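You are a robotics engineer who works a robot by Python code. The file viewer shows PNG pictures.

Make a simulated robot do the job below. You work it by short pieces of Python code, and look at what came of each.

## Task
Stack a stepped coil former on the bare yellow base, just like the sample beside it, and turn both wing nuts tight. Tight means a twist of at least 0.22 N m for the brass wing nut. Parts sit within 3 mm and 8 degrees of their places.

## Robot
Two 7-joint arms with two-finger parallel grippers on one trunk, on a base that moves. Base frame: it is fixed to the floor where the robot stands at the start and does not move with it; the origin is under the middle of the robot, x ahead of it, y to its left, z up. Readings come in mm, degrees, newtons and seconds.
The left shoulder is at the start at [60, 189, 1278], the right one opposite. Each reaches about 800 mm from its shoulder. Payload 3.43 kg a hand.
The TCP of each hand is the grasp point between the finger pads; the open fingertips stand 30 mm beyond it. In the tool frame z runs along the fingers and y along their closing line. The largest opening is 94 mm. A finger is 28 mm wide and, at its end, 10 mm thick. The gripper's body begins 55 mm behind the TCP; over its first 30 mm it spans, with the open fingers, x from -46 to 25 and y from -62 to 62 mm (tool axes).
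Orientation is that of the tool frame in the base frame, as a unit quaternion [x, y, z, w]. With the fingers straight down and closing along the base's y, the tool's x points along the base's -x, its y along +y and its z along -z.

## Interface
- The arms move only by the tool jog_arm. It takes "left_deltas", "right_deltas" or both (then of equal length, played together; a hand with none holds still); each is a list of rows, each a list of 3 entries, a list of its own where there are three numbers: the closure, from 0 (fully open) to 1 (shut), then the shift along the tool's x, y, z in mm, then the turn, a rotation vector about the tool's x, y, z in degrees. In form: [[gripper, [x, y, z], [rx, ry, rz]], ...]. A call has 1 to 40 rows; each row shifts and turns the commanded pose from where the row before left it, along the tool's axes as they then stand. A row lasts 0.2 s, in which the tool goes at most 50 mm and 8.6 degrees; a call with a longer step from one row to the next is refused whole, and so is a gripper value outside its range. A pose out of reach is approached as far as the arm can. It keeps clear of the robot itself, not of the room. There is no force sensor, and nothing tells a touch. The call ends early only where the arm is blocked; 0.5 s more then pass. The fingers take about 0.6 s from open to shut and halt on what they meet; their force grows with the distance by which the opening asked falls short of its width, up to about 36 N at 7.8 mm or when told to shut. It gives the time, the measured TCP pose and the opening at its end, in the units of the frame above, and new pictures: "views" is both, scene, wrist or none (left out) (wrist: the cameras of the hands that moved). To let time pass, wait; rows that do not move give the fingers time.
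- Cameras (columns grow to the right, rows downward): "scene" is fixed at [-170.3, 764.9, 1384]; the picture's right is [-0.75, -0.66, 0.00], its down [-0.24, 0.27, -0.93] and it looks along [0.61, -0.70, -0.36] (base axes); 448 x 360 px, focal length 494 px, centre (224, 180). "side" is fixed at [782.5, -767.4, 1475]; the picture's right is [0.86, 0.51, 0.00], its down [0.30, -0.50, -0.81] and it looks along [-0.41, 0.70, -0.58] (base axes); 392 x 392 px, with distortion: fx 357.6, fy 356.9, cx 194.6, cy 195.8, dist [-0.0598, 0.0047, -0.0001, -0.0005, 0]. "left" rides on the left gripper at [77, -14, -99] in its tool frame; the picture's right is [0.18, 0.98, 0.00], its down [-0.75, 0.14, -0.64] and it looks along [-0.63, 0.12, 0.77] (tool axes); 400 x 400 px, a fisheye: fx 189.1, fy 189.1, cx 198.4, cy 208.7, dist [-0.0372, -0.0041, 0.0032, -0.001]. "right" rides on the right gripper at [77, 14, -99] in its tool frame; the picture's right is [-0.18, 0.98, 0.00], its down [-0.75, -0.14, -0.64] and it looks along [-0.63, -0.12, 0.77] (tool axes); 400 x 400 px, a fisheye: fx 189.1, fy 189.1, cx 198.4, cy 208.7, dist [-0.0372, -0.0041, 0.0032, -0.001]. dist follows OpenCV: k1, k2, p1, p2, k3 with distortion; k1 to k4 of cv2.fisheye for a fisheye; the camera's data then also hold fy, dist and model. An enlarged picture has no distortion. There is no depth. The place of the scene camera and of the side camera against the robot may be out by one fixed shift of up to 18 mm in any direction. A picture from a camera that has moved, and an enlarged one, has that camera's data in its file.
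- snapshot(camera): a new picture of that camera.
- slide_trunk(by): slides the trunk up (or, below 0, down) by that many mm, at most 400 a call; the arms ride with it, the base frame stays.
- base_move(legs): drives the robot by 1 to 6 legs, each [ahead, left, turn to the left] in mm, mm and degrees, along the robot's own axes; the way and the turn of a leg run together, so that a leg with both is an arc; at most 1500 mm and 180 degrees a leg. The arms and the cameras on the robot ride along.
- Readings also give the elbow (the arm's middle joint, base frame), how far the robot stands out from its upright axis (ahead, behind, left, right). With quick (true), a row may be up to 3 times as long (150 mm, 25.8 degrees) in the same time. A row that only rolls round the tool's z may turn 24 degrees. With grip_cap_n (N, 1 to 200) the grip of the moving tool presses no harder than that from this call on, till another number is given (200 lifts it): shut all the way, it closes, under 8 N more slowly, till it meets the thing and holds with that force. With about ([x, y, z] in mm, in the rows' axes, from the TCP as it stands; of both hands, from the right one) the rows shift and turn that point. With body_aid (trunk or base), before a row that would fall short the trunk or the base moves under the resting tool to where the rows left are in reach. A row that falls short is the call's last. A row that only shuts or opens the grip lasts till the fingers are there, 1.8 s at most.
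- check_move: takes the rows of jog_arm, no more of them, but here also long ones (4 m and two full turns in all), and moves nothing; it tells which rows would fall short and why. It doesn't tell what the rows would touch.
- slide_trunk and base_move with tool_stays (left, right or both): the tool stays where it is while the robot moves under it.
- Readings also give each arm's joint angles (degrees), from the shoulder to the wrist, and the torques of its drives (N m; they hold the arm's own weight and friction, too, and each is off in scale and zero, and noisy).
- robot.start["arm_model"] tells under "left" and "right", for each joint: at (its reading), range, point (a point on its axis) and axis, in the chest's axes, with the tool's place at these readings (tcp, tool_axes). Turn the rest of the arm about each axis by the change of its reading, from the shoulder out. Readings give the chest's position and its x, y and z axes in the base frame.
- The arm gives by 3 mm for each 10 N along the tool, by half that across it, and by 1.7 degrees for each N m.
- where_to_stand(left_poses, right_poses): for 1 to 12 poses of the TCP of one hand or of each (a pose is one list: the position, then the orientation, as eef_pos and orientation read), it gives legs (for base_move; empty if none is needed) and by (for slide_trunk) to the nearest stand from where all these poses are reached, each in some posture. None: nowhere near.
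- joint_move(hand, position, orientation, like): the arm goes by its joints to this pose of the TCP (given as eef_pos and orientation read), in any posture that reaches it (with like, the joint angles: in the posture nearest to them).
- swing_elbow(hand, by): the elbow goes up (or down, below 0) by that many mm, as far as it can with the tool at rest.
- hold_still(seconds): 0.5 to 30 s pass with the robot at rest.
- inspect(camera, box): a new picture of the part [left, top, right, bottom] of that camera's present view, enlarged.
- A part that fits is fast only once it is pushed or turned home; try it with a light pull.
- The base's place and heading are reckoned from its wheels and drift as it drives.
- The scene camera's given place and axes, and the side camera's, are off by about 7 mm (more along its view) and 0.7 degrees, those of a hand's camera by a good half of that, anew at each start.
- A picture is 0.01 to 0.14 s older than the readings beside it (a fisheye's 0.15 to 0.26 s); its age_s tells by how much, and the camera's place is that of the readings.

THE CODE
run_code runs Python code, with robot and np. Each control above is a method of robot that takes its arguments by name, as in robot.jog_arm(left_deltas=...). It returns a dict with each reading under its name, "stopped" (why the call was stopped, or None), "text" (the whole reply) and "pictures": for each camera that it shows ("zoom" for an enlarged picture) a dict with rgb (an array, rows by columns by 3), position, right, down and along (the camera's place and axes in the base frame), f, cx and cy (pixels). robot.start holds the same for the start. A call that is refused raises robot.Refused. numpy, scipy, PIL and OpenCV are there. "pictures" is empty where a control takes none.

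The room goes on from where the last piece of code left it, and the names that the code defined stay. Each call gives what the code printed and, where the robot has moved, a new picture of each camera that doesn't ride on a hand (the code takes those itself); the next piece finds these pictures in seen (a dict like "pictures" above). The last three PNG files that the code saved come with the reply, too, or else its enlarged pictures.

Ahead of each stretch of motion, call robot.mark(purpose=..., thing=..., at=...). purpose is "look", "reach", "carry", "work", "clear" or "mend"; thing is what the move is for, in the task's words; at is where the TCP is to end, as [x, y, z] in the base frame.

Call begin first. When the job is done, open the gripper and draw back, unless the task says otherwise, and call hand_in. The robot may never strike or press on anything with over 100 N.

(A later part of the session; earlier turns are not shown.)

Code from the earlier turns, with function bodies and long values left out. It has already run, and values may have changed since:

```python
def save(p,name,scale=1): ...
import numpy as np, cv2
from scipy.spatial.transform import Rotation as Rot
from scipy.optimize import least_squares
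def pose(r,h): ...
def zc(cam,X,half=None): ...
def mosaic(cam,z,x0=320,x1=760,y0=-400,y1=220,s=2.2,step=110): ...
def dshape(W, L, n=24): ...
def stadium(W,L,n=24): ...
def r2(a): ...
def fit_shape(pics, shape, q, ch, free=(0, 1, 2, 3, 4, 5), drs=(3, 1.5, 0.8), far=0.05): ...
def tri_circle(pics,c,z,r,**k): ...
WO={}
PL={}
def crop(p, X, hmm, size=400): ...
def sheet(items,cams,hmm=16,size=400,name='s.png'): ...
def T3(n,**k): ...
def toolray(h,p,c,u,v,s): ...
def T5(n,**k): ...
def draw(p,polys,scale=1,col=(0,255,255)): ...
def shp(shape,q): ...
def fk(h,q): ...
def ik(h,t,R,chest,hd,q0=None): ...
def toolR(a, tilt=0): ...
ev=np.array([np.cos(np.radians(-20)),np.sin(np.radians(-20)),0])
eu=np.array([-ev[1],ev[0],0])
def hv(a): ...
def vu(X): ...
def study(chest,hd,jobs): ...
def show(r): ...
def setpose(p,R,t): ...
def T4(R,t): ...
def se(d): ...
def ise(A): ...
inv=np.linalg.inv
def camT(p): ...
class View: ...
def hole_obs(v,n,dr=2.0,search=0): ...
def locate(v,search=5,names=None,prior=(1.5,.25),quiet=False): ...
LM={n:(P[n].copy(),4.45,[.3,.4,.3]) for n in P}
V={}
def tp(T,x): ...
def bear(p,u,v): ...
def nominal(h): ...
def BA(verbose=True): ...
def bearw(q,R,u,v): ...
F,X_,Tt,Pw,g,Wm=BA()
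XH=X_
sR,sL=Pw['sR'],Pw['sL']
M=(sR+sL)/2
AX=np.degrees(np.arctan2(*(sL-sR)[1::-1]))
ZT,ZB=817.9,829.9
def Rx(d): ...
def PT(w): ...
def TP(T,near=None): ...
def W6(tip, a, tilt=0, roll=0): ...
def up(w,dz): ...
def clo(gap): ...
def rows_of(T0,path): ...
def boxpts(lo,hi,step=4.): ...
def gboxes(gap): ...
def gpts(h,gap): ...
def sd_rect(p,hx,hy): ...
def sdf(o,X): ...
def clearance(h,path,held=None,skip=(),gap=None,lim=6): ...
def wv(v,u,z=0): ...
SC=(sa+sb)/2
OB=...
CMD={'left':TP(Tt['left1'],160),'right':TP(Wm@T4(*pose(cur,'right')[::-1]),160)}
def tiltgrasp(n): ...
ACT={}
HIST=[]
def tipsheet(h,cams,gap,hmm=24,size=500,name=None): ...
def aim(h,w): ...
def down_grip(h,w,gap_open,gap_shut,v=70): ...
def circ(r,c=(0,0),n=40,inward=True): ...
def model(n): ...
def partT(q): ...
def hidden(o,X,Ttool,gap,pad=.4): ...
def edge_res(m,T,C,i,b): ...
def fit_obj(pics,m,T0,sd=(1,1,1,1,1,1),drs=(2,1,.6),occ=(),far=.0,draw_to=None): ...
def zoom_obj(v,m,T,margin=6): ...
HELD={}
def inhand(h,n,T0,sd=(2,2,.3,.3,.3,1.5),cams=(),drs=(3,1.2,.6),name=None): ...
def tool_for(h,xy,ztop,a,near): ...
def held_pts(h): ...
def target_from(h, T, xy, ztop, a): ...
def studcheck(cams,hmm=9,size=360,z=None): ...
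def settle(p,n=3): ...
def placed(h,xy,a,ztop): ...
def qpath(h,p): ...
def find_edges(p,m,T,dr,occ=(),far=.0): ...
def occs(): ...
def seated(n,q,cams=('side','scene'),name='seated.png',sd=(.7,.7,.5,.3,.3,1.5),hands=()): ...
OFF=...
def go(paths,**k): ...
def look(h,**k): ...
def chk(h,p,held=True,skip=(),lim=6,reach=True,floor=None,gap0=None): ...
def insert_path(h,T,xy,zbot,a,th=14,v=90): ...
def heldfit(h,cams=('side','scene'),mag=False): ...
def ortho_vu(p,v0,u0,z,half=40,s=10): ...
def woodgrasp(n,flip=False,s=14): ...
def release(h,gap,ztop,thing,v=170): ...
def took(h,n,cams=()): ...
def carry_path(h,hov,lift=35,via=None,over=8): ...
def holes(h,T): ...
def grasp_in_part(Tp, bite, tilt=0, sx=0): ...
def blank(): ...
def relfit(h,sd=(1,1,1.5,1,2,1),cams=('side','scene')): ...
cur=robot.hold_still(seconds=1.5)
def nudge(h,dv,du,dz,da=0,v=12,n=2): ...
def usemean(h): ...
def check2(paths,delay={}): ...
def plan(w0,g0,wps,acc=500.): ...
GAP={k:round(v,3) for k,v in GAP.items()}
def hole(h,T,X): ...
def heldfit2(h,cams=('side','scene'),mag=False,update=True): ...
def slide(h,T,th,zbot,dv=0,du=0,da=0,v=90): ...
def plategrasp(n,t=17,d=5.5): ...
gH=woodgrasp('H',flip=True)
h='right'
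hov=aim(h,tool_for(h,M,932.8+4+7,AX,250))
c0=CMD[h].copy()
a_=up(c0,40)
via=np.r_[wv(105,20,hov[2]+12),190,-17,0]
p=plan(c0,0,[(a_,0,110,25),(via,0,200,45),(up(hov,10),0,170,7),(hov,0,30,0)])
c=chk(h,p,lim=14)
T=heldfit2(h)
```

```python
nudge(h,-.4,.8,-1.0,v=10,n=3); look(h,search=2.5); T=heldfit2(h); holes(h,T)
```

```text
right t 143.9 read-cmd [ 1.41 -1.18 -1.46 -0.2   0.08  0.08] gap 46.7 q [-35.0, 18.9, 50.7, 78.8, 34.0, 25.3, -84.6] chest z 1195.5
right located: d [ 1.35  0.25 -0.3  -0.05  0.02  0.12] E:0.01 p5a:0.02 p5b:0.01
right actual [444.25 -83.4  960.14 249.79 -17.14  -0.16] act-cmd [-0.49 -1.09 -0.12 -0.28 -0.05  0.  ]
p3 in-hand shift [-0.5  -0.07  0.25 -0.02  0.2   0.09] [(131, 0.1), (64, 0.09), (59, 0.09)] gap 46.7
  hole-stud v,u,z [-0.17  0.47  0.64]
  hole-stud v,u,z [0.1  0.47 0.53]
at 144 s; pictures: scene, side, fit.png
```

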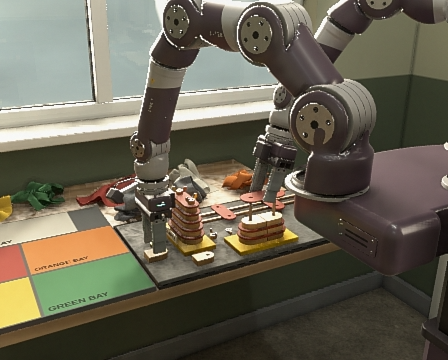

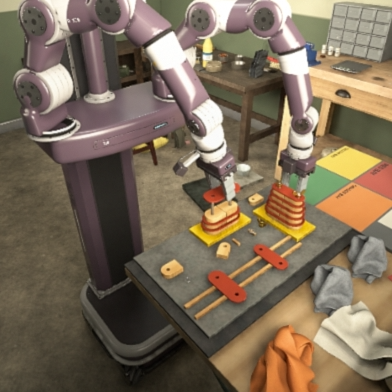

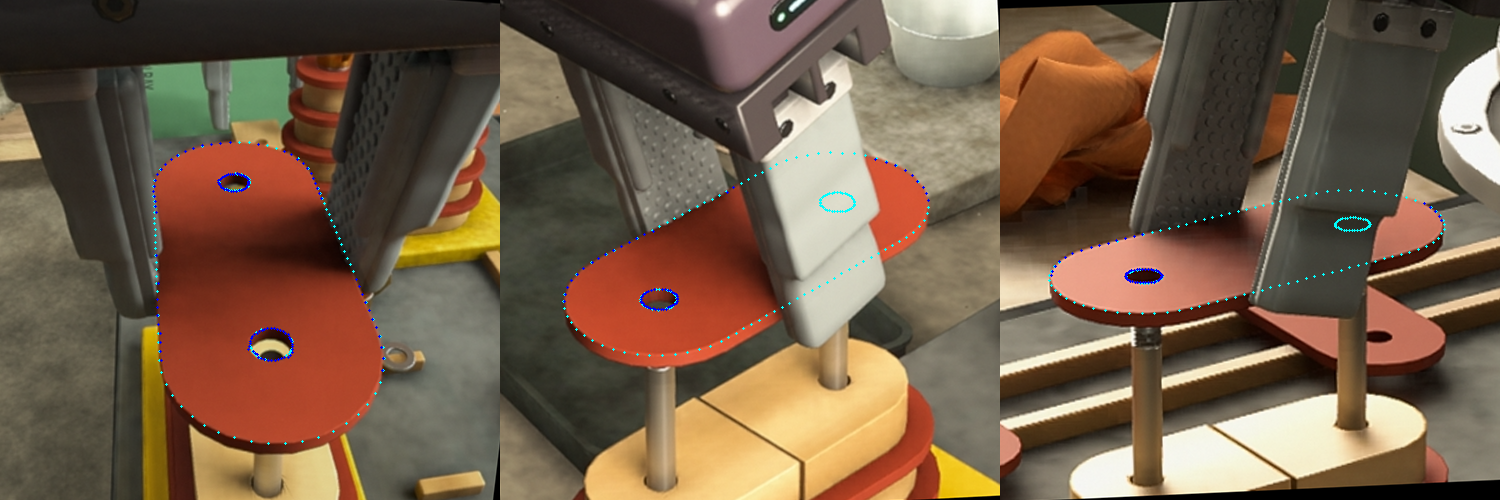

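```python
p=slide(h,T,4,ZB+50-.5); k=np.linspace(0,1,len(p))[:,None]; p[:,:3]+=k*(-.8*eu+.1*ev); chk(h,p,skip=('held-sR','held-sL'),lim=6)
go({h:settle(p,2)}); look(h,search=2.5); T=heldfit2(h,mag=True); print('top',T[2,3],'want',ZB+54,cur['right_joint torques'])
lib12=r'''
STAT={}
def outline(W,L=64,ch=None):
    X,N=stadium(W,L); return dict(X=np.c_[X,np.zeros(len(X))],N=np.c_[N,np.zeros(len(X))],K=np.zeros(len(X),int),ch=ch)
def ring(r,ch=None,inward=False,n=32):
    X,N=circ(r,n=n,inward=inward); return dict(X=np.c_[X,np.zeros(n)],N=np.c_[N,np.zeros(n)],K=np.ones(n,int),ch=ch)
def rect(a,b,ch=None,n=26):
    X=[];N=[]
    for s in (1,-1):
        t=np.linspace(-.92,.92,n); X+=[np.c_[t*a,0*t+s*b]]; N+=[np.c_[0*t,0*t+s]]
        t=np.linspace(-.85,.85,n//2); X+=[np.c_[0*t+s*a,t*b]]; N+=[np.c_[0*t+s,0*t]]
    X=np.vstack(X);N=np.vstack(N); return dict(X=np.c_[X,np.zeros(len(X))],N=np.c_[N,np.zeros(len(X))],K=np.zeros(len(X),int),ch=ch)
def targets():
    out=dict(STAT)
    for n in list(WO)+list(PL):
        if n in LM or n+'a' in LM: out[n]=(model(n),partT(WO[n] if n in WO else PL[n]))
    return out
def blocked(o,X,skip):
    t=np.linspace(.02,1,60)**2; Y=(X[:,None]+(o-X)[:,None]*t[None,:,None]).reshape(-1,3); hid=np.zeros(len(Y),bool); low=Y[:,2]<945
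    for n,ob in OB.items():
        if n in skip or n in ('tray','rags'): continue
        hid[low]|=(sdf(ob,Y[low])<(.8 if n in('sR','sL') else -.6))
    return hid.reshape(len(X),-1)[:,4:].any(1)
def refine(v,drs=(2,1,.6),prior=(.8,.15),maxd=330,dbg=False):
    T0=v.T.copy(); h=v.cam; obs=[]
    for n,(m,T) in targets().items():
        if not v.sees(T[:3,3],58) or np.linalg.norm(T[:3,3]-v.T[:3,3])>maxd: continue
        X=tp(T,m['X']); ok=~blocked(v.T[:3,3],X,(n,)); ok&=~hidden(v.T[:3,3],X,v.T@inv(XH[h]),cur[h+'_finger_gap'],1.)
        if h in HELD and HELD[h][0] in list(WO)+list(PL):
            Th=v.T@inv(XH[h])@HELD[h][1]; o=tp(inv(Th),v.T[:3,3]); Y=tp(inv(Th),X); nn=HELD[h][0]
            ob=('D',[0,0],0,(WO[nn][4],31.6),-99,99) if nn in WO else ('stad',[0,0],0,(PL[nn][4],64),-99,99)
            for zz in (0,-14 if nn in WO else -4): ok&=sdf(ob,o+(Y-o)*((zz-o[2])/(Y[:,2]-o[2]))[:,None])>1.5
        if ok.sum()<6: continue
        m={k:(x[ok] if k!='ch' else x) for k,x in m.items()}; obs.append((n,m,T,zoom_obj(v,m,T)))
    x=np.zeros(6)
    for dr in drs:
        E=[(n,m,T,find_edges(v.at(p),m,T,dr,(),.05)) for n,m,T,p in obs]; E=[e for e in E if e[3] is not None and len(e[3][0])>3]
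        def f(x):
            C=T0@se(x); r=[edge_res(m,T,C,e[0],e[1])/.15 for n,m,T,e in E]
            r=np.concatenate(r) if r else np.zeros(0); r=np.sign(r)*np.sqrt(np.log1p(r*r))*.45
            return np.concatenate([r]+[np.cross(LM[n][0]-C[:3,3],C[:3,:3]@d)/.1 for n,d in v.obs]+[x[:3]/prior[0],x[3:]/prior[1]])
        s=least_squares(f,x); x=s.x; v.T=T0@se(x)
    print(h,'refined',x,' '.join('%s:%d/%.2f'%(n,len(e[0]),np.median(abs(edge_res(m,T,v.T,e[0],e[1])))) for n,m,T,e in E))
    if dbg:
        ims=[]
        for n,m,T,p in obs[:6]:
            X=tp(T,m['X']); c=X.mean(0); ims.append(draw(crop(v.at(p),c,np.linalg.norm(X-c,axis=1).max()*1.2+2,300),[X]))
        save(np.hstack(ims),'refine.png')
def look2(h,dbg=False,**k):
    v=View(h); E=Wm@T4(*pose(cur,h)[::-1]); G=Wm@v.G@inv(nominal(h))
    w=(TP(E,CMD[h][3])+TP(G,CMD[h][3]))/2; w[2]+=.5; v.T=PT(w)@XH[h]
    locate(v,search=k.get('search',3),quiet=True,prior=(1.,.15)); refine(v,dbg=dbg)
    ACT[h]=TP(v.T@inv(XH[h]),CMD[h][3]); V[h]=v; OFF[h]=ACT[h]-CMD[h]; HIST.append((h,CMD[h].copy(),ACT[h].copy(),w))
    print(h,'actual',ACT[h],'act-cmd',OFF[h],'holes',len(v.obs)); return v
'''
open('lib12.py','w').write(lib12); exec(lib12)
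```

```text
right 7 rows; near: {'J': (3.5, 7.0), 'B': (3.5, 6.0), 'held-J': (-0.8, 7.0), 'held-B': (-0.8, 7.0)}
right t 145.8 read-cmd [-0.21 -1.6   0.18 -0.04 -0.08  0.07] gap 46.7 q [-34.9, 25.3, 56.3, 71.7, 40.8, 21.5, -92.3] chest z 1195.6
right located: d [0.58 0.68 0.42 0.01 0.03 0.05] E:0.02 F:0.03 H:0.04 p5a:0.02 p5b:0.04
right actual [443.4  -84.11 906.71 249.99 -17.13  -0.09] act-cmd [-1.15 -1.02  0.38 -0.08 -0.05  0.06]
p3 in-hand shift [-0.52  0.03  0.    0.08 -0.03  0.1 ] [(48, 0.11), (32, 0.09), (21, 0.13)] gap 46.7
top 883.6556191012544 want 883.9 [0.84, -11.5, -7.64, -2.84, 0.07, 0.01, 0.06]
at 146 s; pictures: scene, side, fit.png
```

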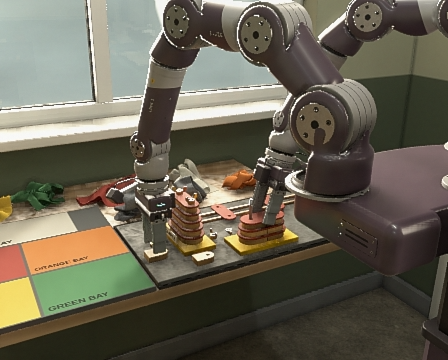

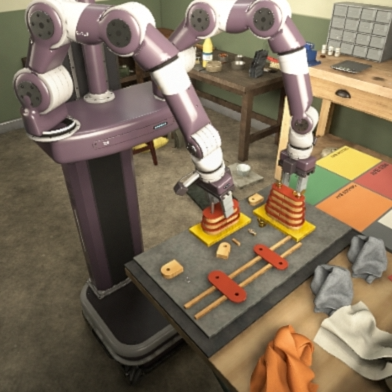

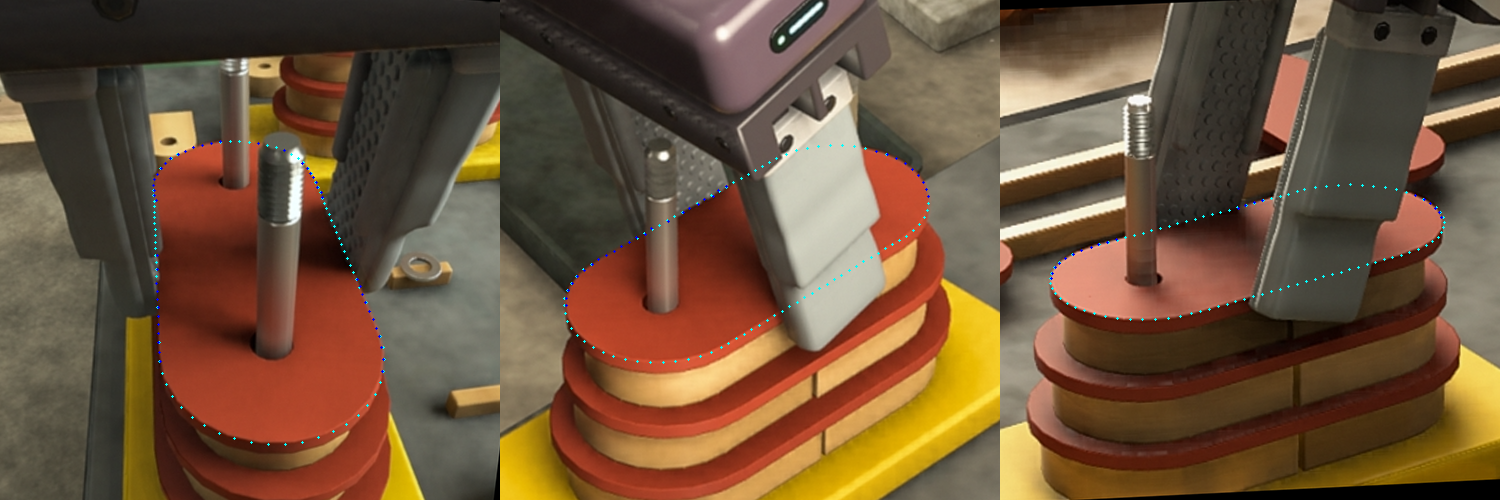

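```python
placed('right',M,AX,ZB+54); release('right',57,978,'48 mm red plate')
def fitstat(name,m,q,sd,cams=('side','scene'),ims=None):
    T0=partT(q); pics=[]; 
    for c in cams:
        v=View(c); pics.append(zoom_obj(v,m,T0))
    T,x,e,sg=fit_obj(pics,m,T0,sd,(1.6,.9,.6),occ=occs(),far=.05,draw_to=ims); print(name,x,e); return T
ims=[]
STAT['s4']=(outline(36,63.8),fitstat('s4',outline(36,63.8),[*SC[:2],ZB+90,-20],(1,1,.1,.02,.02,1),ims=ims))
mb=rect(79.6,39.6,ch=[1,1,-2]); STAT['base']=(mb,fitstat('base',mb,[*M[:2],ZB-.3,AX],(.5,.5,.2,.02,.02,.3),ims=ims))
save(np.hstack(ims),'s1.png')
for n,X in (('sR',sR),('sL',sL)): STAT[n]=(ring(2.95),partT([*X,0]))
look2('left',dbg=True); print(ACT['left']-gH)
```

```text
right 5 rows; near: {'p3': (3.6, 1.0)}
right t 147.4 read-cmd [-0.92  0.09 -0.4  -0.2   0.08  0.08] gap 56.7 q [-35.0, 16.5, 49.4, 80.4, 31.7, 27.1, -82.2] chest z 1195.5
s4 [ 0.12 -0.85  0.03 -0.    0.    0.21] [(9, 0.1), (28, 0.04)]
base [-0.1  -0.35 -0.41 -0.   -0.   -0.12] [(15, 0.04), (15, 0.06)]
left refined [ 0.07  0.22 -1.26 -0.02 -0.02  0.05] H:80/0.05
left actual [573.31 140.27 876.27  69.58  -0.02  -0.  ] act-cmd [-1.14 -1.3   1.37 -0.17 -0.02  0.1 ] holes 1
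[-0.74 -2.8  25.37 -0.17 -0.02 -0.  ]
at 147 s; pictures: scene, side, s1.png, refine.png
```

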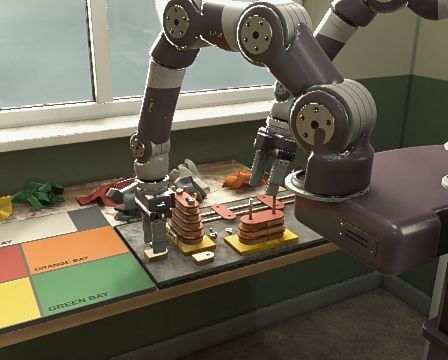

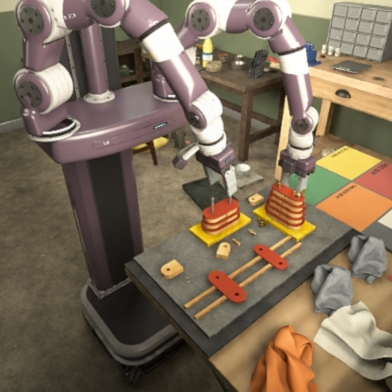

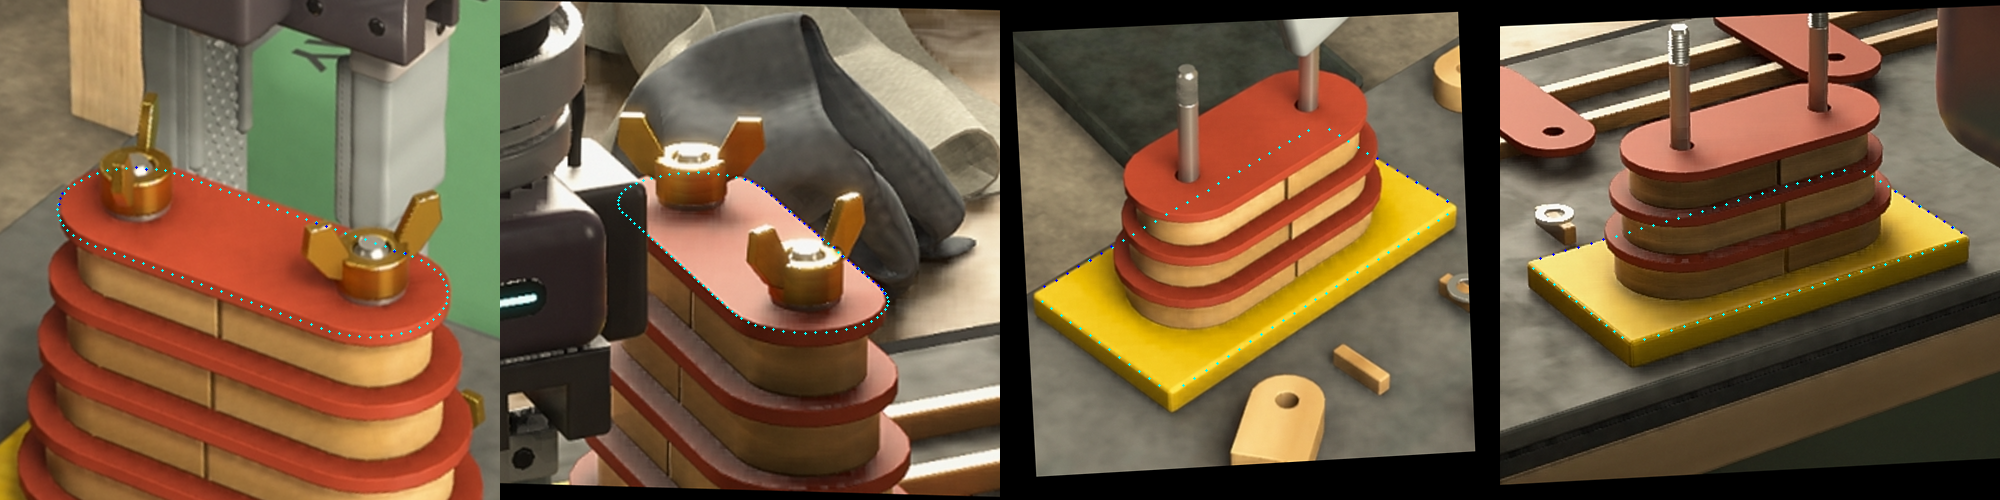

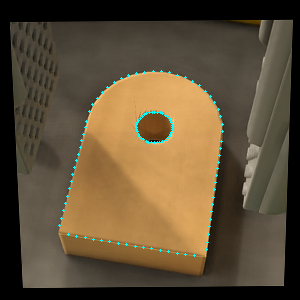

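```python
STAT.pop('s4')
OFF['left']=np.array([-.9,-.4,1.2,-.15,0,.1]); ACT['left']=CMD['left']+OFF['left']
g_=gH.copy(); g_[:3]-=.8*ev; g_[3:]=ACT['left'][3:]
pL=down_grip('left',g_,42,0,v=50); chk('left',pL[:-1],held=False,lim=8,reach=False,floor=2)
gC=woodgrasp('C'); gC[2]-=1; h='right'; OFF[h]=np.array([-1.,-.4,0,0,.1,0]); ACT[h]=CMD[h]+OFF[h]; pre=aim(h,up(gC,24))
b=up(pre,45); b[:3]+=25*eu-5*ev
pR=plan(CMD[h],GAP[h],[(np.r_[wv(12,-70,984),250,-10,0],50,200,30),(b,44,200,40),(up(pre,10),44,150,8),(pre,44,40,0)]); chk(h,pR,held=False,lim=14,reach=False,floor=6)
dl={'left':max(0,len(pR)-len(pL))}; check2({'left':pL,'right':pR},dl)
robot.mark(purpose='reach',thing='34 mm wood halves',at=list(np.round(gH[:3])))
go({'left':pL,'right':settle(pR)},delay=dl)
_look1=look; look=lambda h,**k: look2(h,**k)
took('left','H',cams=('scene',)); look('right'); print(ACT['right']-gC)
```

```text
left 5 rows; near: {'n1': (4.4, 1.5), 'H': (3.2, 5.0), 'tray': (3.0, 4.0)}
right 11 rows; near: {'C': (13.9, 11.0)}
left t 150.3 read-cmd [ 0.87  1.16 -0.9  -0.15 -0.19  0.23] gap 33.1 q [24.1, 47.5, 30.8, 83.9, 0.2, 17.9, -114.9] chest z 1195.5
right t 150.3 read-cmd [-3.61 -3.35 -0.7  -0.17  0.39  0.22] gap 43.9 q [-13.3, 30.9, 50.2, 78.8, -1.0, 20.0, -75.6] chest z 1195.5
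left refined [0. 0. 0. 0. 0. 0.] 
left actual [574.23 143.8  849.17  69.69  -0.17   0.19] act-cmd [ 0.03  0.05 -0.53 -0.06 -0.17  0.29] holes 0
H at [569.04 130.18 831.87   0.03  -0.02  70.16] shift [ 0.17  0.24 -0.01  0.02 -0.03  0.41] [(65, 0.08), (9, 0.13)]
  in tool [-14.52  -0.09  17.34] gap 33.1
right refined [-0.13  0.07 -0.16  0.01  0.04  0.02] C:70/0.06 p4:68/0.03
right actual [ 421.6  -283.61  874.97  250.13    0.28    0.08] act-cmd [-2.52 -3.48  0.07 -0.31  0.38  0.08] holes 2
[-1.52 -3.08 24.07 -0.31  0.28  0.08]
at 150 s; pictures: scene, side, fit_left.png
```

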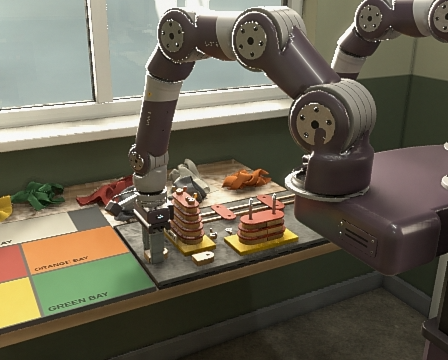

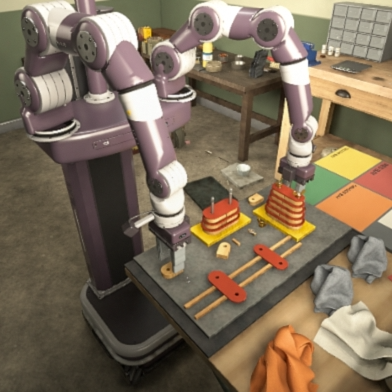

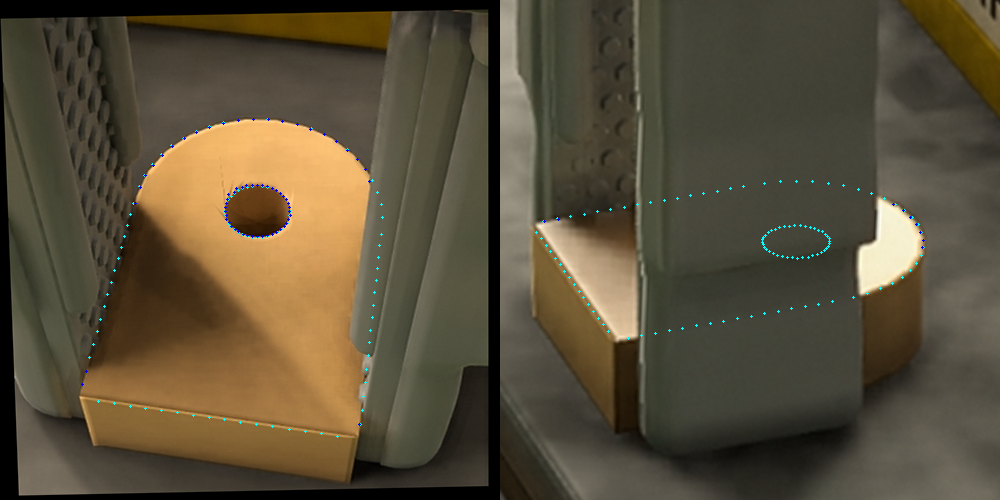

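```python
h='left'; OFF[h]=np.array([-.5,.8,0,0,0,.1]); ACT[h]=CMD[h]+OFF[h]
hov=aim(h,tool_for(h,sL+.3*eu,932.8+14+8,AX+180,250)); print(hov)
c0=CMD[h].copy(); a_=c0.copy(); a_[:3]+=-35*ev; a_[2]=992; a_[3]+=35
p=plan(c0,0,[(up(c0,35),0,120,25),(a_,0,200,40),(up(hov,12),0,200,7),(hov,0,30,0)]); c=chk(h,p,lim=18)
assert all(d>5 or i<1.5 for d,i in c.values())
robot.mark(purpose='carry',thing='34 mm wood half',at=list(np.round(hov[:3])))
go({h:settle(p)}); look(h,dbg=True); T=heldfit2(h); hole(h,T,sL)
```

```text
[452.59 -62.79 972.09 249.42  -0.2    0.08]
left 29 rows; near: {'tray': (1.8, 0.0), 'n1': (9.2, 0.0), 'held-tray': (0.4, 0.0), 'held-sL': (8.0, 29.0), 'sL': (16.0, 29.0)}
left t 157.4 read-cmd [-1.03 -0.08 -0.69  0.02 -0.05 -0.04] gap 33.1 q [-13.4, 19.3, 32.4, 108.5, -0.6, 19.7, 103.0] chest z 1199.2
left refined [-0.05 -0.04 -0.02  0.    0.01 -0.02] base:50/0.16 sR:31/0.05 E:80/0.05 F:27/0.03 p5:128/0.05
left actual [450.97 -63.13 973.47 249.49  -0.25  -0.03] act-cmd [-1.62 -0.34  1.38  0.07 -0.05 -0.11] holes 3
H in-hand shift [-0.74  0.19 -0.86  0.19 -0.62 -0.18] [(65, 0.09), (7, 0.29), (46, 0.09)] gap 33.1
  hole-stud v,u,z [-0.57 -0.53  8.58] tilt [0.02 0.57] yaw -0.11
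at 157 s; pictures: scene, side, refine.png, fit.png
```

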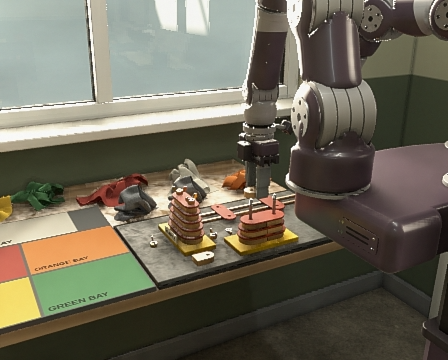

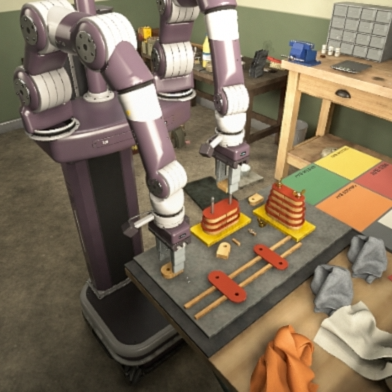

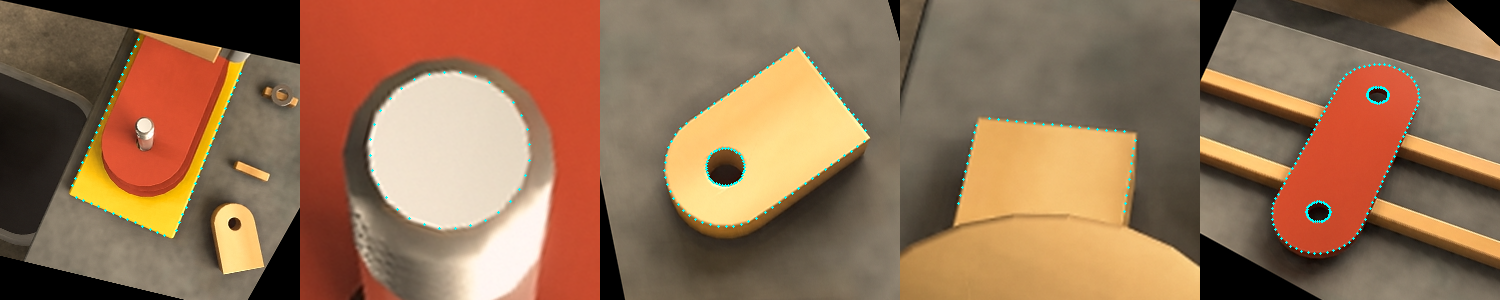

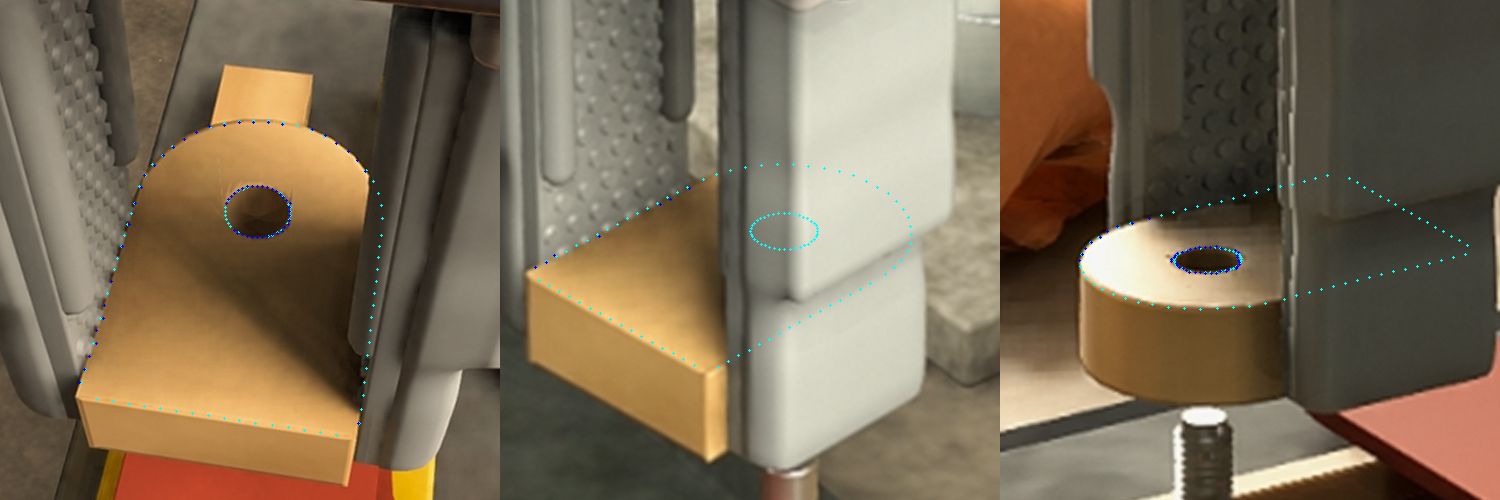

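```python
HELD[h]=('H',inv(PT(ACT[h]))@T)
p=slide(h,T,14,ZB+54-.8,dv=.1,du=.6); chk(h,p,skip=('held-sL',),lim=5)
go({h:settle(p,2)}); look(h); T=heldfit2(h,mag=True); hole(h,T,np.r_[sL[:2],ZB+54]); print(cur['left_joint torques'])
```

```text
left 8 rows; near: {'held-p3': (-1.0, 8.0), 'p3': (1.3, 8.0), 'held-B': (3.0, 8.0), 'held-J': (3.6, 8.0)}
left t 159.6 read-cmd [-0.84  2.09  1.45  0.02  0.11 -0.01] gap 33.1 q [-13.2, 27.7, 36.3, 103.8, -0.7, 12.0, 103.0] chest z 1199.2
left refined [ 0.06 -0.28  0.22 -0.01 -0.05 -0.04] base:43/0.05 sR:30/0.02 sL:18/0.03 E:80/0.05 p5:124/0.10
left actual [451.49 -61.84 916.94 249.43  -0.17   0.1 ] act-cmd [-1.4   0.42  3.09  0.01  0.03  0.02] holes 3
H in-hand shift [ 0.03 -0.    0.06 -0.07 -0.04 -0.28] [(31, 0.12), (14, 0.08), (11, 0.03)] gap 33.1
  hole-stud v,u,z [-0.45  0.77  0.95] tilt [-0.04  0.69] yaw -0.45
[0.58, -10.23, -7.21, -1.72, 0.02, 0.06, -0.03]
at 160 s; pictures: scene, side, fit.png
```

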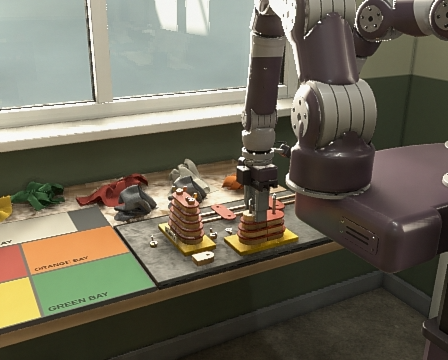

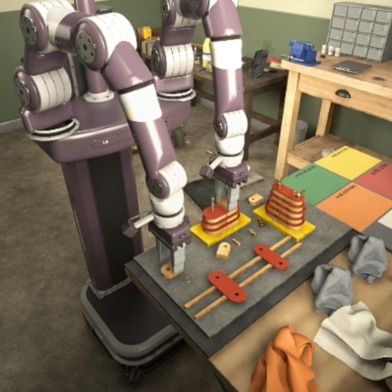

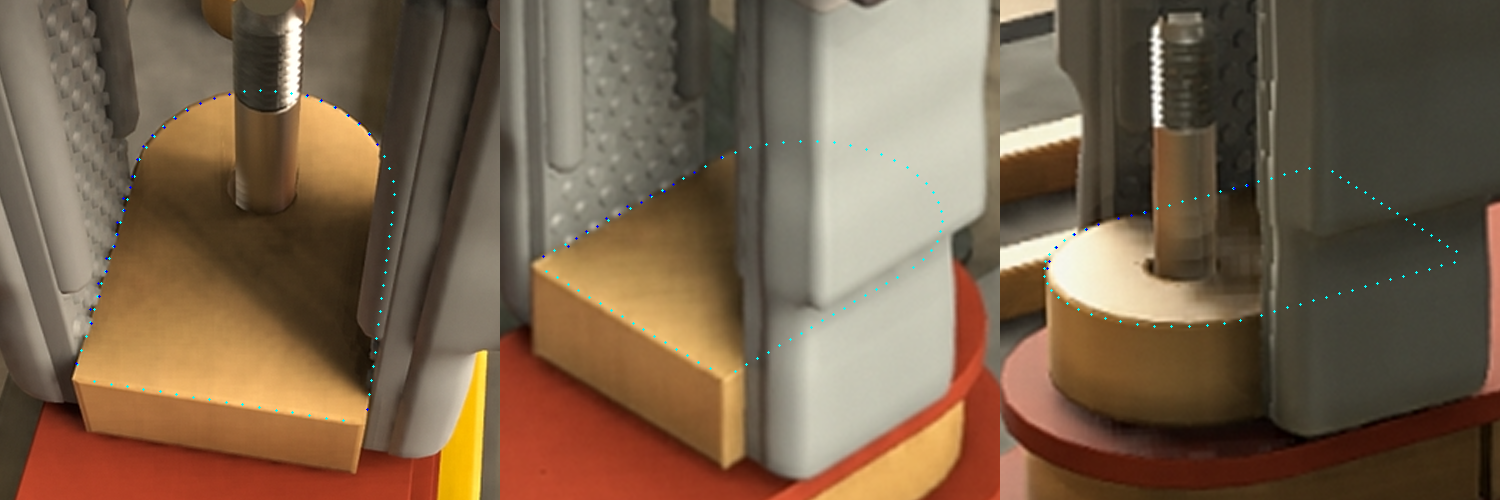

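```python
nudge(h,0,0,-1.0,da=.3,n=0)
placed('left',sL,AX+180,ZB+68); release('left',43,978,'34 mm wood half')
pL=plan(CMD['left'],43,[(np.r_[wv(-22,130,984),250,0,0],38,200,40),(np.r_[wv(-25,255,975),250,0,0],38,200,0)]); chk('left',pL,held=False,lim=15,reach=False,floor=6)
OFF['right'][:3]=[-2,-2.6,.6]; ACT['right']=CMD['right']+OFF['right']; g_=gC.copy(); g_[3:]=ACT['right'][3:]
pR=down_grip('right',g_,44,0,v=50); chk('right',pR[:-1],held=False,lim=8,reach=False,floor=2); check2({'left':pL,'right':pR})
robot.mark(purpose='reach',thing='second 34 mm wood half',at=list(np.round(gC[:3])))
go({'left':pL,'right':settle(pR,1)}); took('right','C',cams=('side',))
TH=seated('H',[*sL[:2],ZB+68,AX+180])
```

```text
left t 160.3 read-cmd [-1.03  1.19  0.35 -0.28  0.11 -0.01] gap 33.1 q [-13.1, 27.8, 36.5, 103.8, -0.6, 11.7, 102.8] chest z 1199.2
left 5 rows; near: {'p3': (2.0, 1.0), 'H': (3.6, 0.0)}
left t 162.0 read-cmd [-0.03  0.8  -0.8   0.14  0.01  0.06] gap 42.9 q [-13.2, 18.4, 32.2, 108.8, -0.3, 20.4, 103.0] chest z 1199.1
left 9 rows; near: {}
right 4 rows; near: {'C': (4.9, 4.0), 'w1': (4.1, 3.0), 'tray': (2.9, 4.0)}
left t 164.3 read-cmd [ 0.39  1.11  1.4  -0.14  0.32  0.06] gap 38.1 q [29.5, 18.9, 31.7, 106.2, 0.9, 23.2, 59.3] chest z 1192.8
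right t 164.3 read-cmd [-2.52 -3.45 -0.2  -0.17  0.23  0.19] gap 33.3 q [-13.6, 34.3, 51.8, 75.0, -0.4, 18.8, -75.9] chest z 1192.8
right refined [-0.35  0.23  0.22  0.    0.04  0.05] p4:67/0.05
right actual [ 422.5  -281.09  850.28  250.25    0.1     0.12] act-cmd [-2.62 -3.16 -0.02 -0.19  0.2   0.12] holes 1
C at [ 418.82 -292.75  831.9    -0.      0.01   71.35] shift [ 1.05 -0.03  0.02  0.    0.01  0.9 ] [(60, 0.05), (52, 0.1)]
  in tool [12.19 -0.43 18.4 ] gap 33.3
H seated: off (part axes) [-0.39 -0.29 -0.34  0.01  0.03 -1.46] sd [0.12 0.14 0.07 0.26 0.25 0.37] [(30, 0.03), (20, 0.04)]
at 164 s; pictures: scene, side, fit_right.png, seated.png
```

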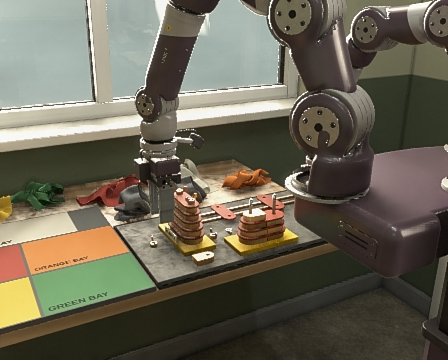

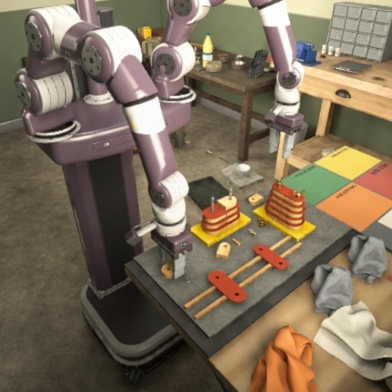

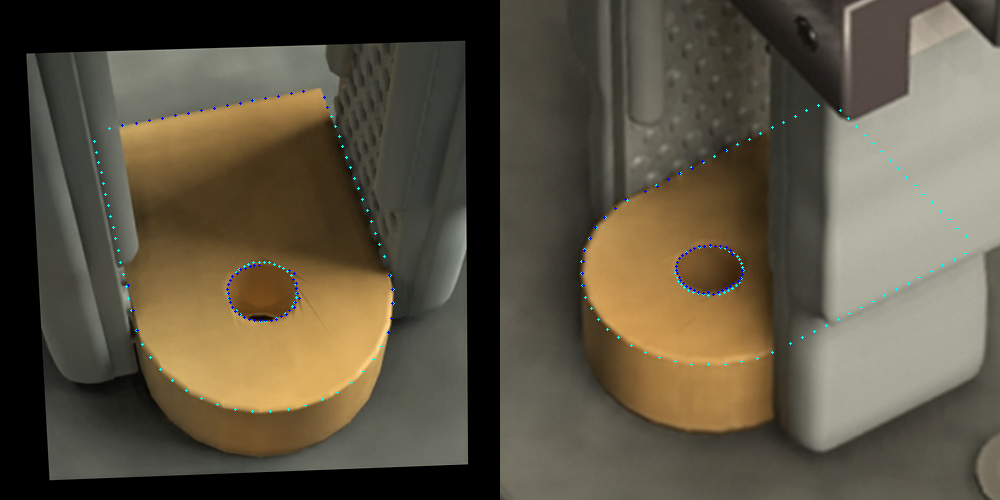

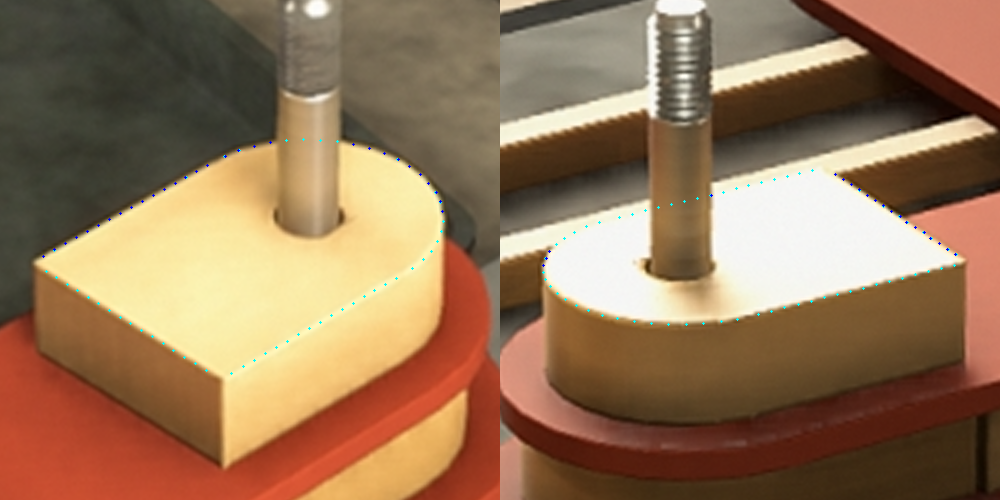

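```python
h='right'; A_=HELD[h][1]; Rp=np.diag([-1.,1,-1])@Rot.from_euler('y',-.1,degrees=True).as_matrix(); HELD[h]=('C',T4(Rp,[A_[0,3],-.25,A_[2,3]]))
OFF[h]=np.array([.2,.4,-.2,0,.05,0]); ACT[h]=CMD[h]+OFF[h]
hov=aim(h,tool_for(h,sR-.3*eu,932.8+14+8,AX-.6,250)); print(hov)
mid=hov.copy(); mid[:3]+=-65*eu+15*ev+[0,0,12]
c0=CMD[h]; p=plan(c0,0,[(up(c0,35),0,120,25),(mid,0,200,35),(up(hov,10),0,150,7),(hov,0,30,0)]); c=chk(h,p,lim=10)
assert all(d>5 or i<1.5 for d,i in c.values())
robot.mark(purpose='carry',thing='second 34 mm wood half',at=list(np.round(hov[:3])))
go({h:settle(p)}); look(h); T=heldfit2(h); hole(h,T,sR)
```

```text
[439.03 -97.93 973.38 249.29   0.05   0.  ]
right 12 rows; near: {'tray': (2.2, 0.0), 'w1': (7.7, 0.0), 'held-tray': (-0.3, 0.0), 'held-sR': (8.0, 12.0)}
right t 167.4 read-cmd [-0.73 -0.49 -1.28 -0.1   0.33  0.15] gap 33.3 q [-40.3, 23.1, 42.1, 78.1, -0.6, 36.8, -48.1] chest z 1192.4
right refined [ 0.03  0.1   0.1   0.03 -0.02  0.01] base:21/0.20 sL:28/0.04 E:83/0.09 p5:129/0.04 p4:125/0.13
right actual [437.52 -98.07 972.56 249.16   0.41   0.03] act-cmd [-1.51 -0.14 -0.83 -0.13  0.36  0.03] holes 5
C in-hand shift [-0.03 -0.16  0.15 -0.27  0.1   0.16] [(61, 0.07), (54, 0.09), (8, 0.05)] gap 33.3
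  hole-stud v,u,z [-1.21 -1.63  7.63] tilt [-0.3   0.42] yaw -0.58
at 167 s; pictures: scene, side, fit.png
```

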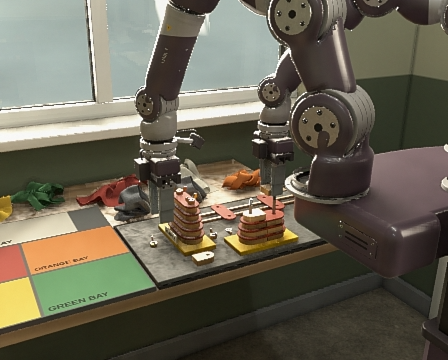

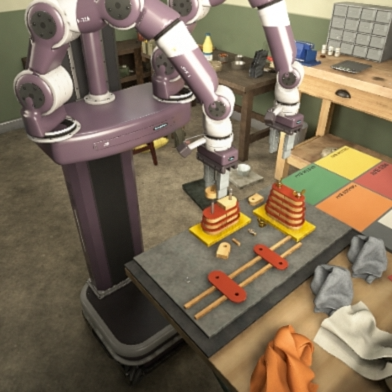

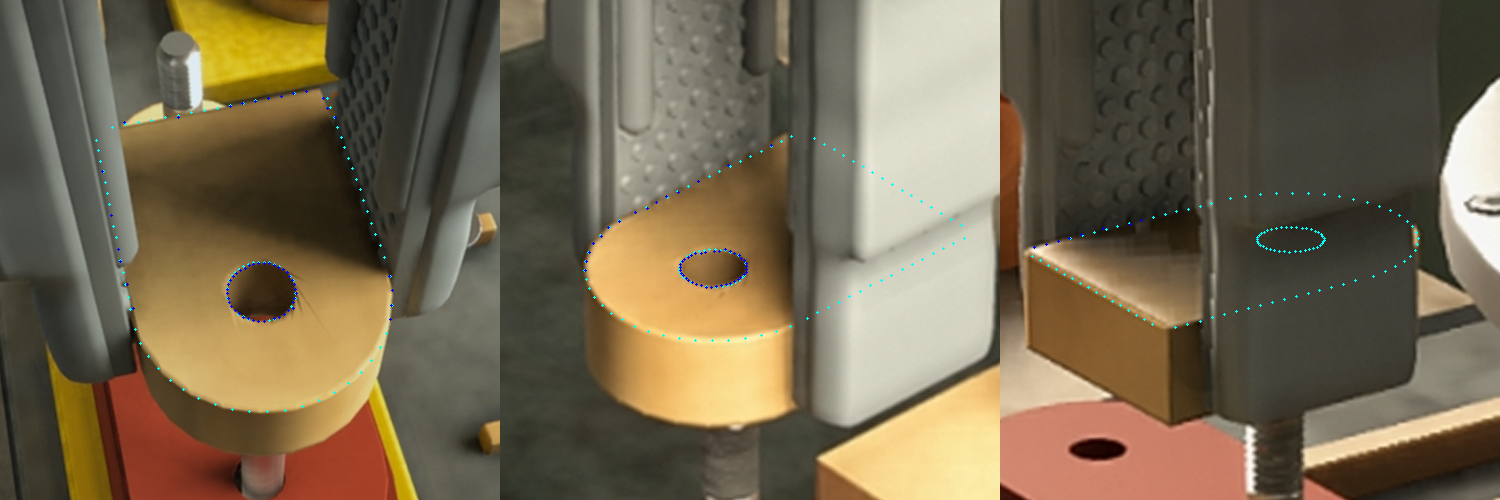

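```python
def err(T,X,th=14): d=tp(T,[0,0,-th])-X; return np.array([d@ev,d@eu,d[2]])
nudge(h,1.05,.95,-6.1,v=16,n=3); look(h); T=heldfit2(h); hole(h,T,sR); e=err(T,sR)
if np.hypot(*e[:2])<1.1:
    p=slide(h,T,14,ZB+54-.7,dv=-.5*e[0],du=-.5*(e[1]+.3)); chk(h,p,skip=('held-sR',),lim=5)
    go({h:settle(p,2)}); look(h); T=heldfit2(h,mag=True); hole(h,T,np.r_[sR[:2],ZB+54]); print(cur['right_joint torques'])
```

```text
right t 168.7 read-cmd [-2.05 -0.42 -1.88 -0.1   0.33  0.15] gap 33.3 q [-40.3, 24.1, 42.3, 77.6, -0.6, 36.2, -48.1] chest z 1192.4
right refined [-0.1   0.2  -0.13  0.02  0.03  0.02] base:16/0.25 sL:28/0.07 E:83/0.09 p5:127/0.04 p4:123/0.13
right actual [438.77 -97.35 966.2  249.18   0.39   0.07] act-cmd [-1.57  0.05 -1.09 -0.12  0.34  0.07] holes 5
C in-hand shift [-0.19 -0.15  0.12 -0.36  0.03  0.32] [(66, 0.09), (52, 0.08), (8, 0.08)] gap 33.3
  hole-stud v,u,z [-0.25 -0.65  1.25] tilt [-0.43  0.33] yaw -0.39
right 7 rows; near: {'held-H': (0.8, 6.75), 'held-p3': (-1.0, 7.0), 'p3': (1.4, 7.0), 'held-J': (3.0, 7.0), 'held-B': (3.1, 7.0)}
right t 170.6 read-cmd [-1.13  0.16 -2.58 -0.01 -0.08  0.16] gap 33.3 q [-40.0, 30.9, 44.3, 74.4, -0.3, 30.2, -48.6] chest z 1192.4
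right refined [-0.05  0.02 -0.13 -0.    0.02  0.  ] base:24/0.34 sR:7/0.05 E:84/0.09 p5:124/0.04 p4:129/0.07
right actual [439.52 -97.83 915.63 249.17  -0.01   0.18] act-cmd [-1.01 -0.55 -0.85 -0.12 -0.06  0.18] holes 5
C in-hand shift [-0.28  0.35  0.13 -0.36 -0.57  0.63] [(37, 0.09), (14, 0.23), (14, 0.07)] gap 33.3
  hole-stud v,u,z [ 0.17 -0.56 -0.54] tilt [-0.55 -0.68] yaw -0.09
[1.65, -11.66, -7.89, -3.15, -0.14, 0.27, 0.0]
at 171 s; pictures: scene, side, fit.png
```

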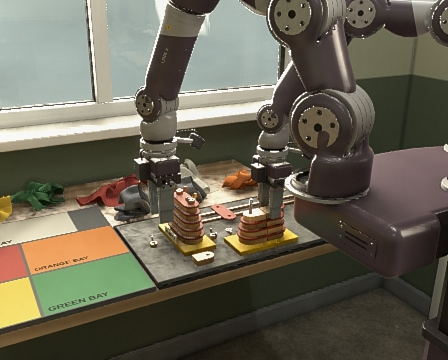

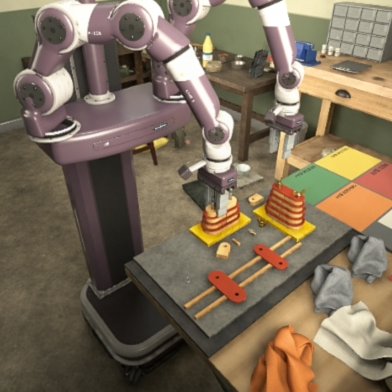

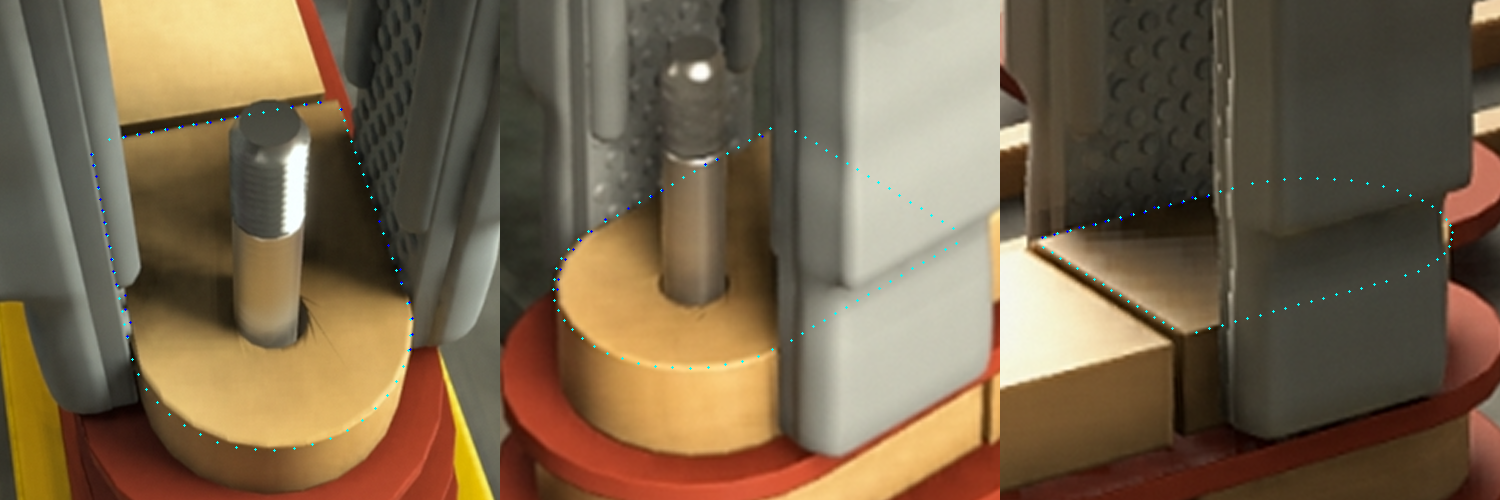

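```python
placed('right',sR,AX,ZB+68); release('right',43,978,'second 34 mm wood half')
gp=plategrasp('p4'); print(clearance('right',[np.r_[gp,52]],lim=12))
OFF[h]=np.array([-1.2,-1.2,-.3,-.1,.1,.1]); ACT[h]=CMD[h]+OFF[h]; pre=aim(h,up(gp,22)); b=up(pre,60); b[:3]+=-25*ev+15*eu; b[3]+=12
a_=CMD[h]+(b-CMD[h])*.35; a_[2]=984
p=plan(CMD[h],GAP[h],[(a_,48,200,30),(b,52,200,50),(up(pre,10),52,150,8),(pre,52,35,0)]); chk(h,p,held=False,lim=14,floor=6)
robot.mark(purpose='reach',thing='42 mm red plate',at=list(np.round(gp[:3])))
go({h:settle(p)}); v=look(h); print(ACT[h]-gp,vu(ACT[h])-vu(gp))
TC=seated('C',[*sR[:2],ZB+68,AX])
```

```text
right 5 rows; near: {'p3': (1.7, 1.0), 'C': (4.0, 2.0)}
right t 172.2 read-cmd [-2.73  0.46  1.9  -0.01 -0.08  0.16] gap 43.0 q [-40.3, 22.3, 41.4, 78.8, -0.3, 37.1, -48.4] chest z 1192.4
{'tray': (2.5, 0.0), 'railA': (3.0, 0.0), 'railB': (1.5, 0.0), 'p4': (5.0, 0.0)}
right 17 rows; near: {'p4': (13.5, 17.0)}
right t 176.3 read-cmd [-0.67 -1.96 -0.28 -0.12  0.03  0.21] gap 51.4 q [-19.4, 42.8, 44.6, 59.7, -19.4, 17.7, 37.4] chest z 1192.0
right refined [ 0.01 -0.03 -0.01 -0.01 -0.01 -0.01] p5:104/0.13 p4:129/0.05
right actual [ 554.28 -264.73  876.83  160.09  -17.1     0.11] act-cmd [-1.64 -1.42  1.34 -0.01 -0.    0.21] holes 5
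[-0.44 -0.22 23.64  0.09 -0.1   0.11] [-0.34 -0.36]
C seated: off (part axes) [ 0.12 -0.05 -0.03 -0.01  0.05  0.46] sd [0.37 0.5  0.27 0.29 0.27 0.77] [(29, 0.07)]
at 176 s; pictures: scene, side, seated.png
```

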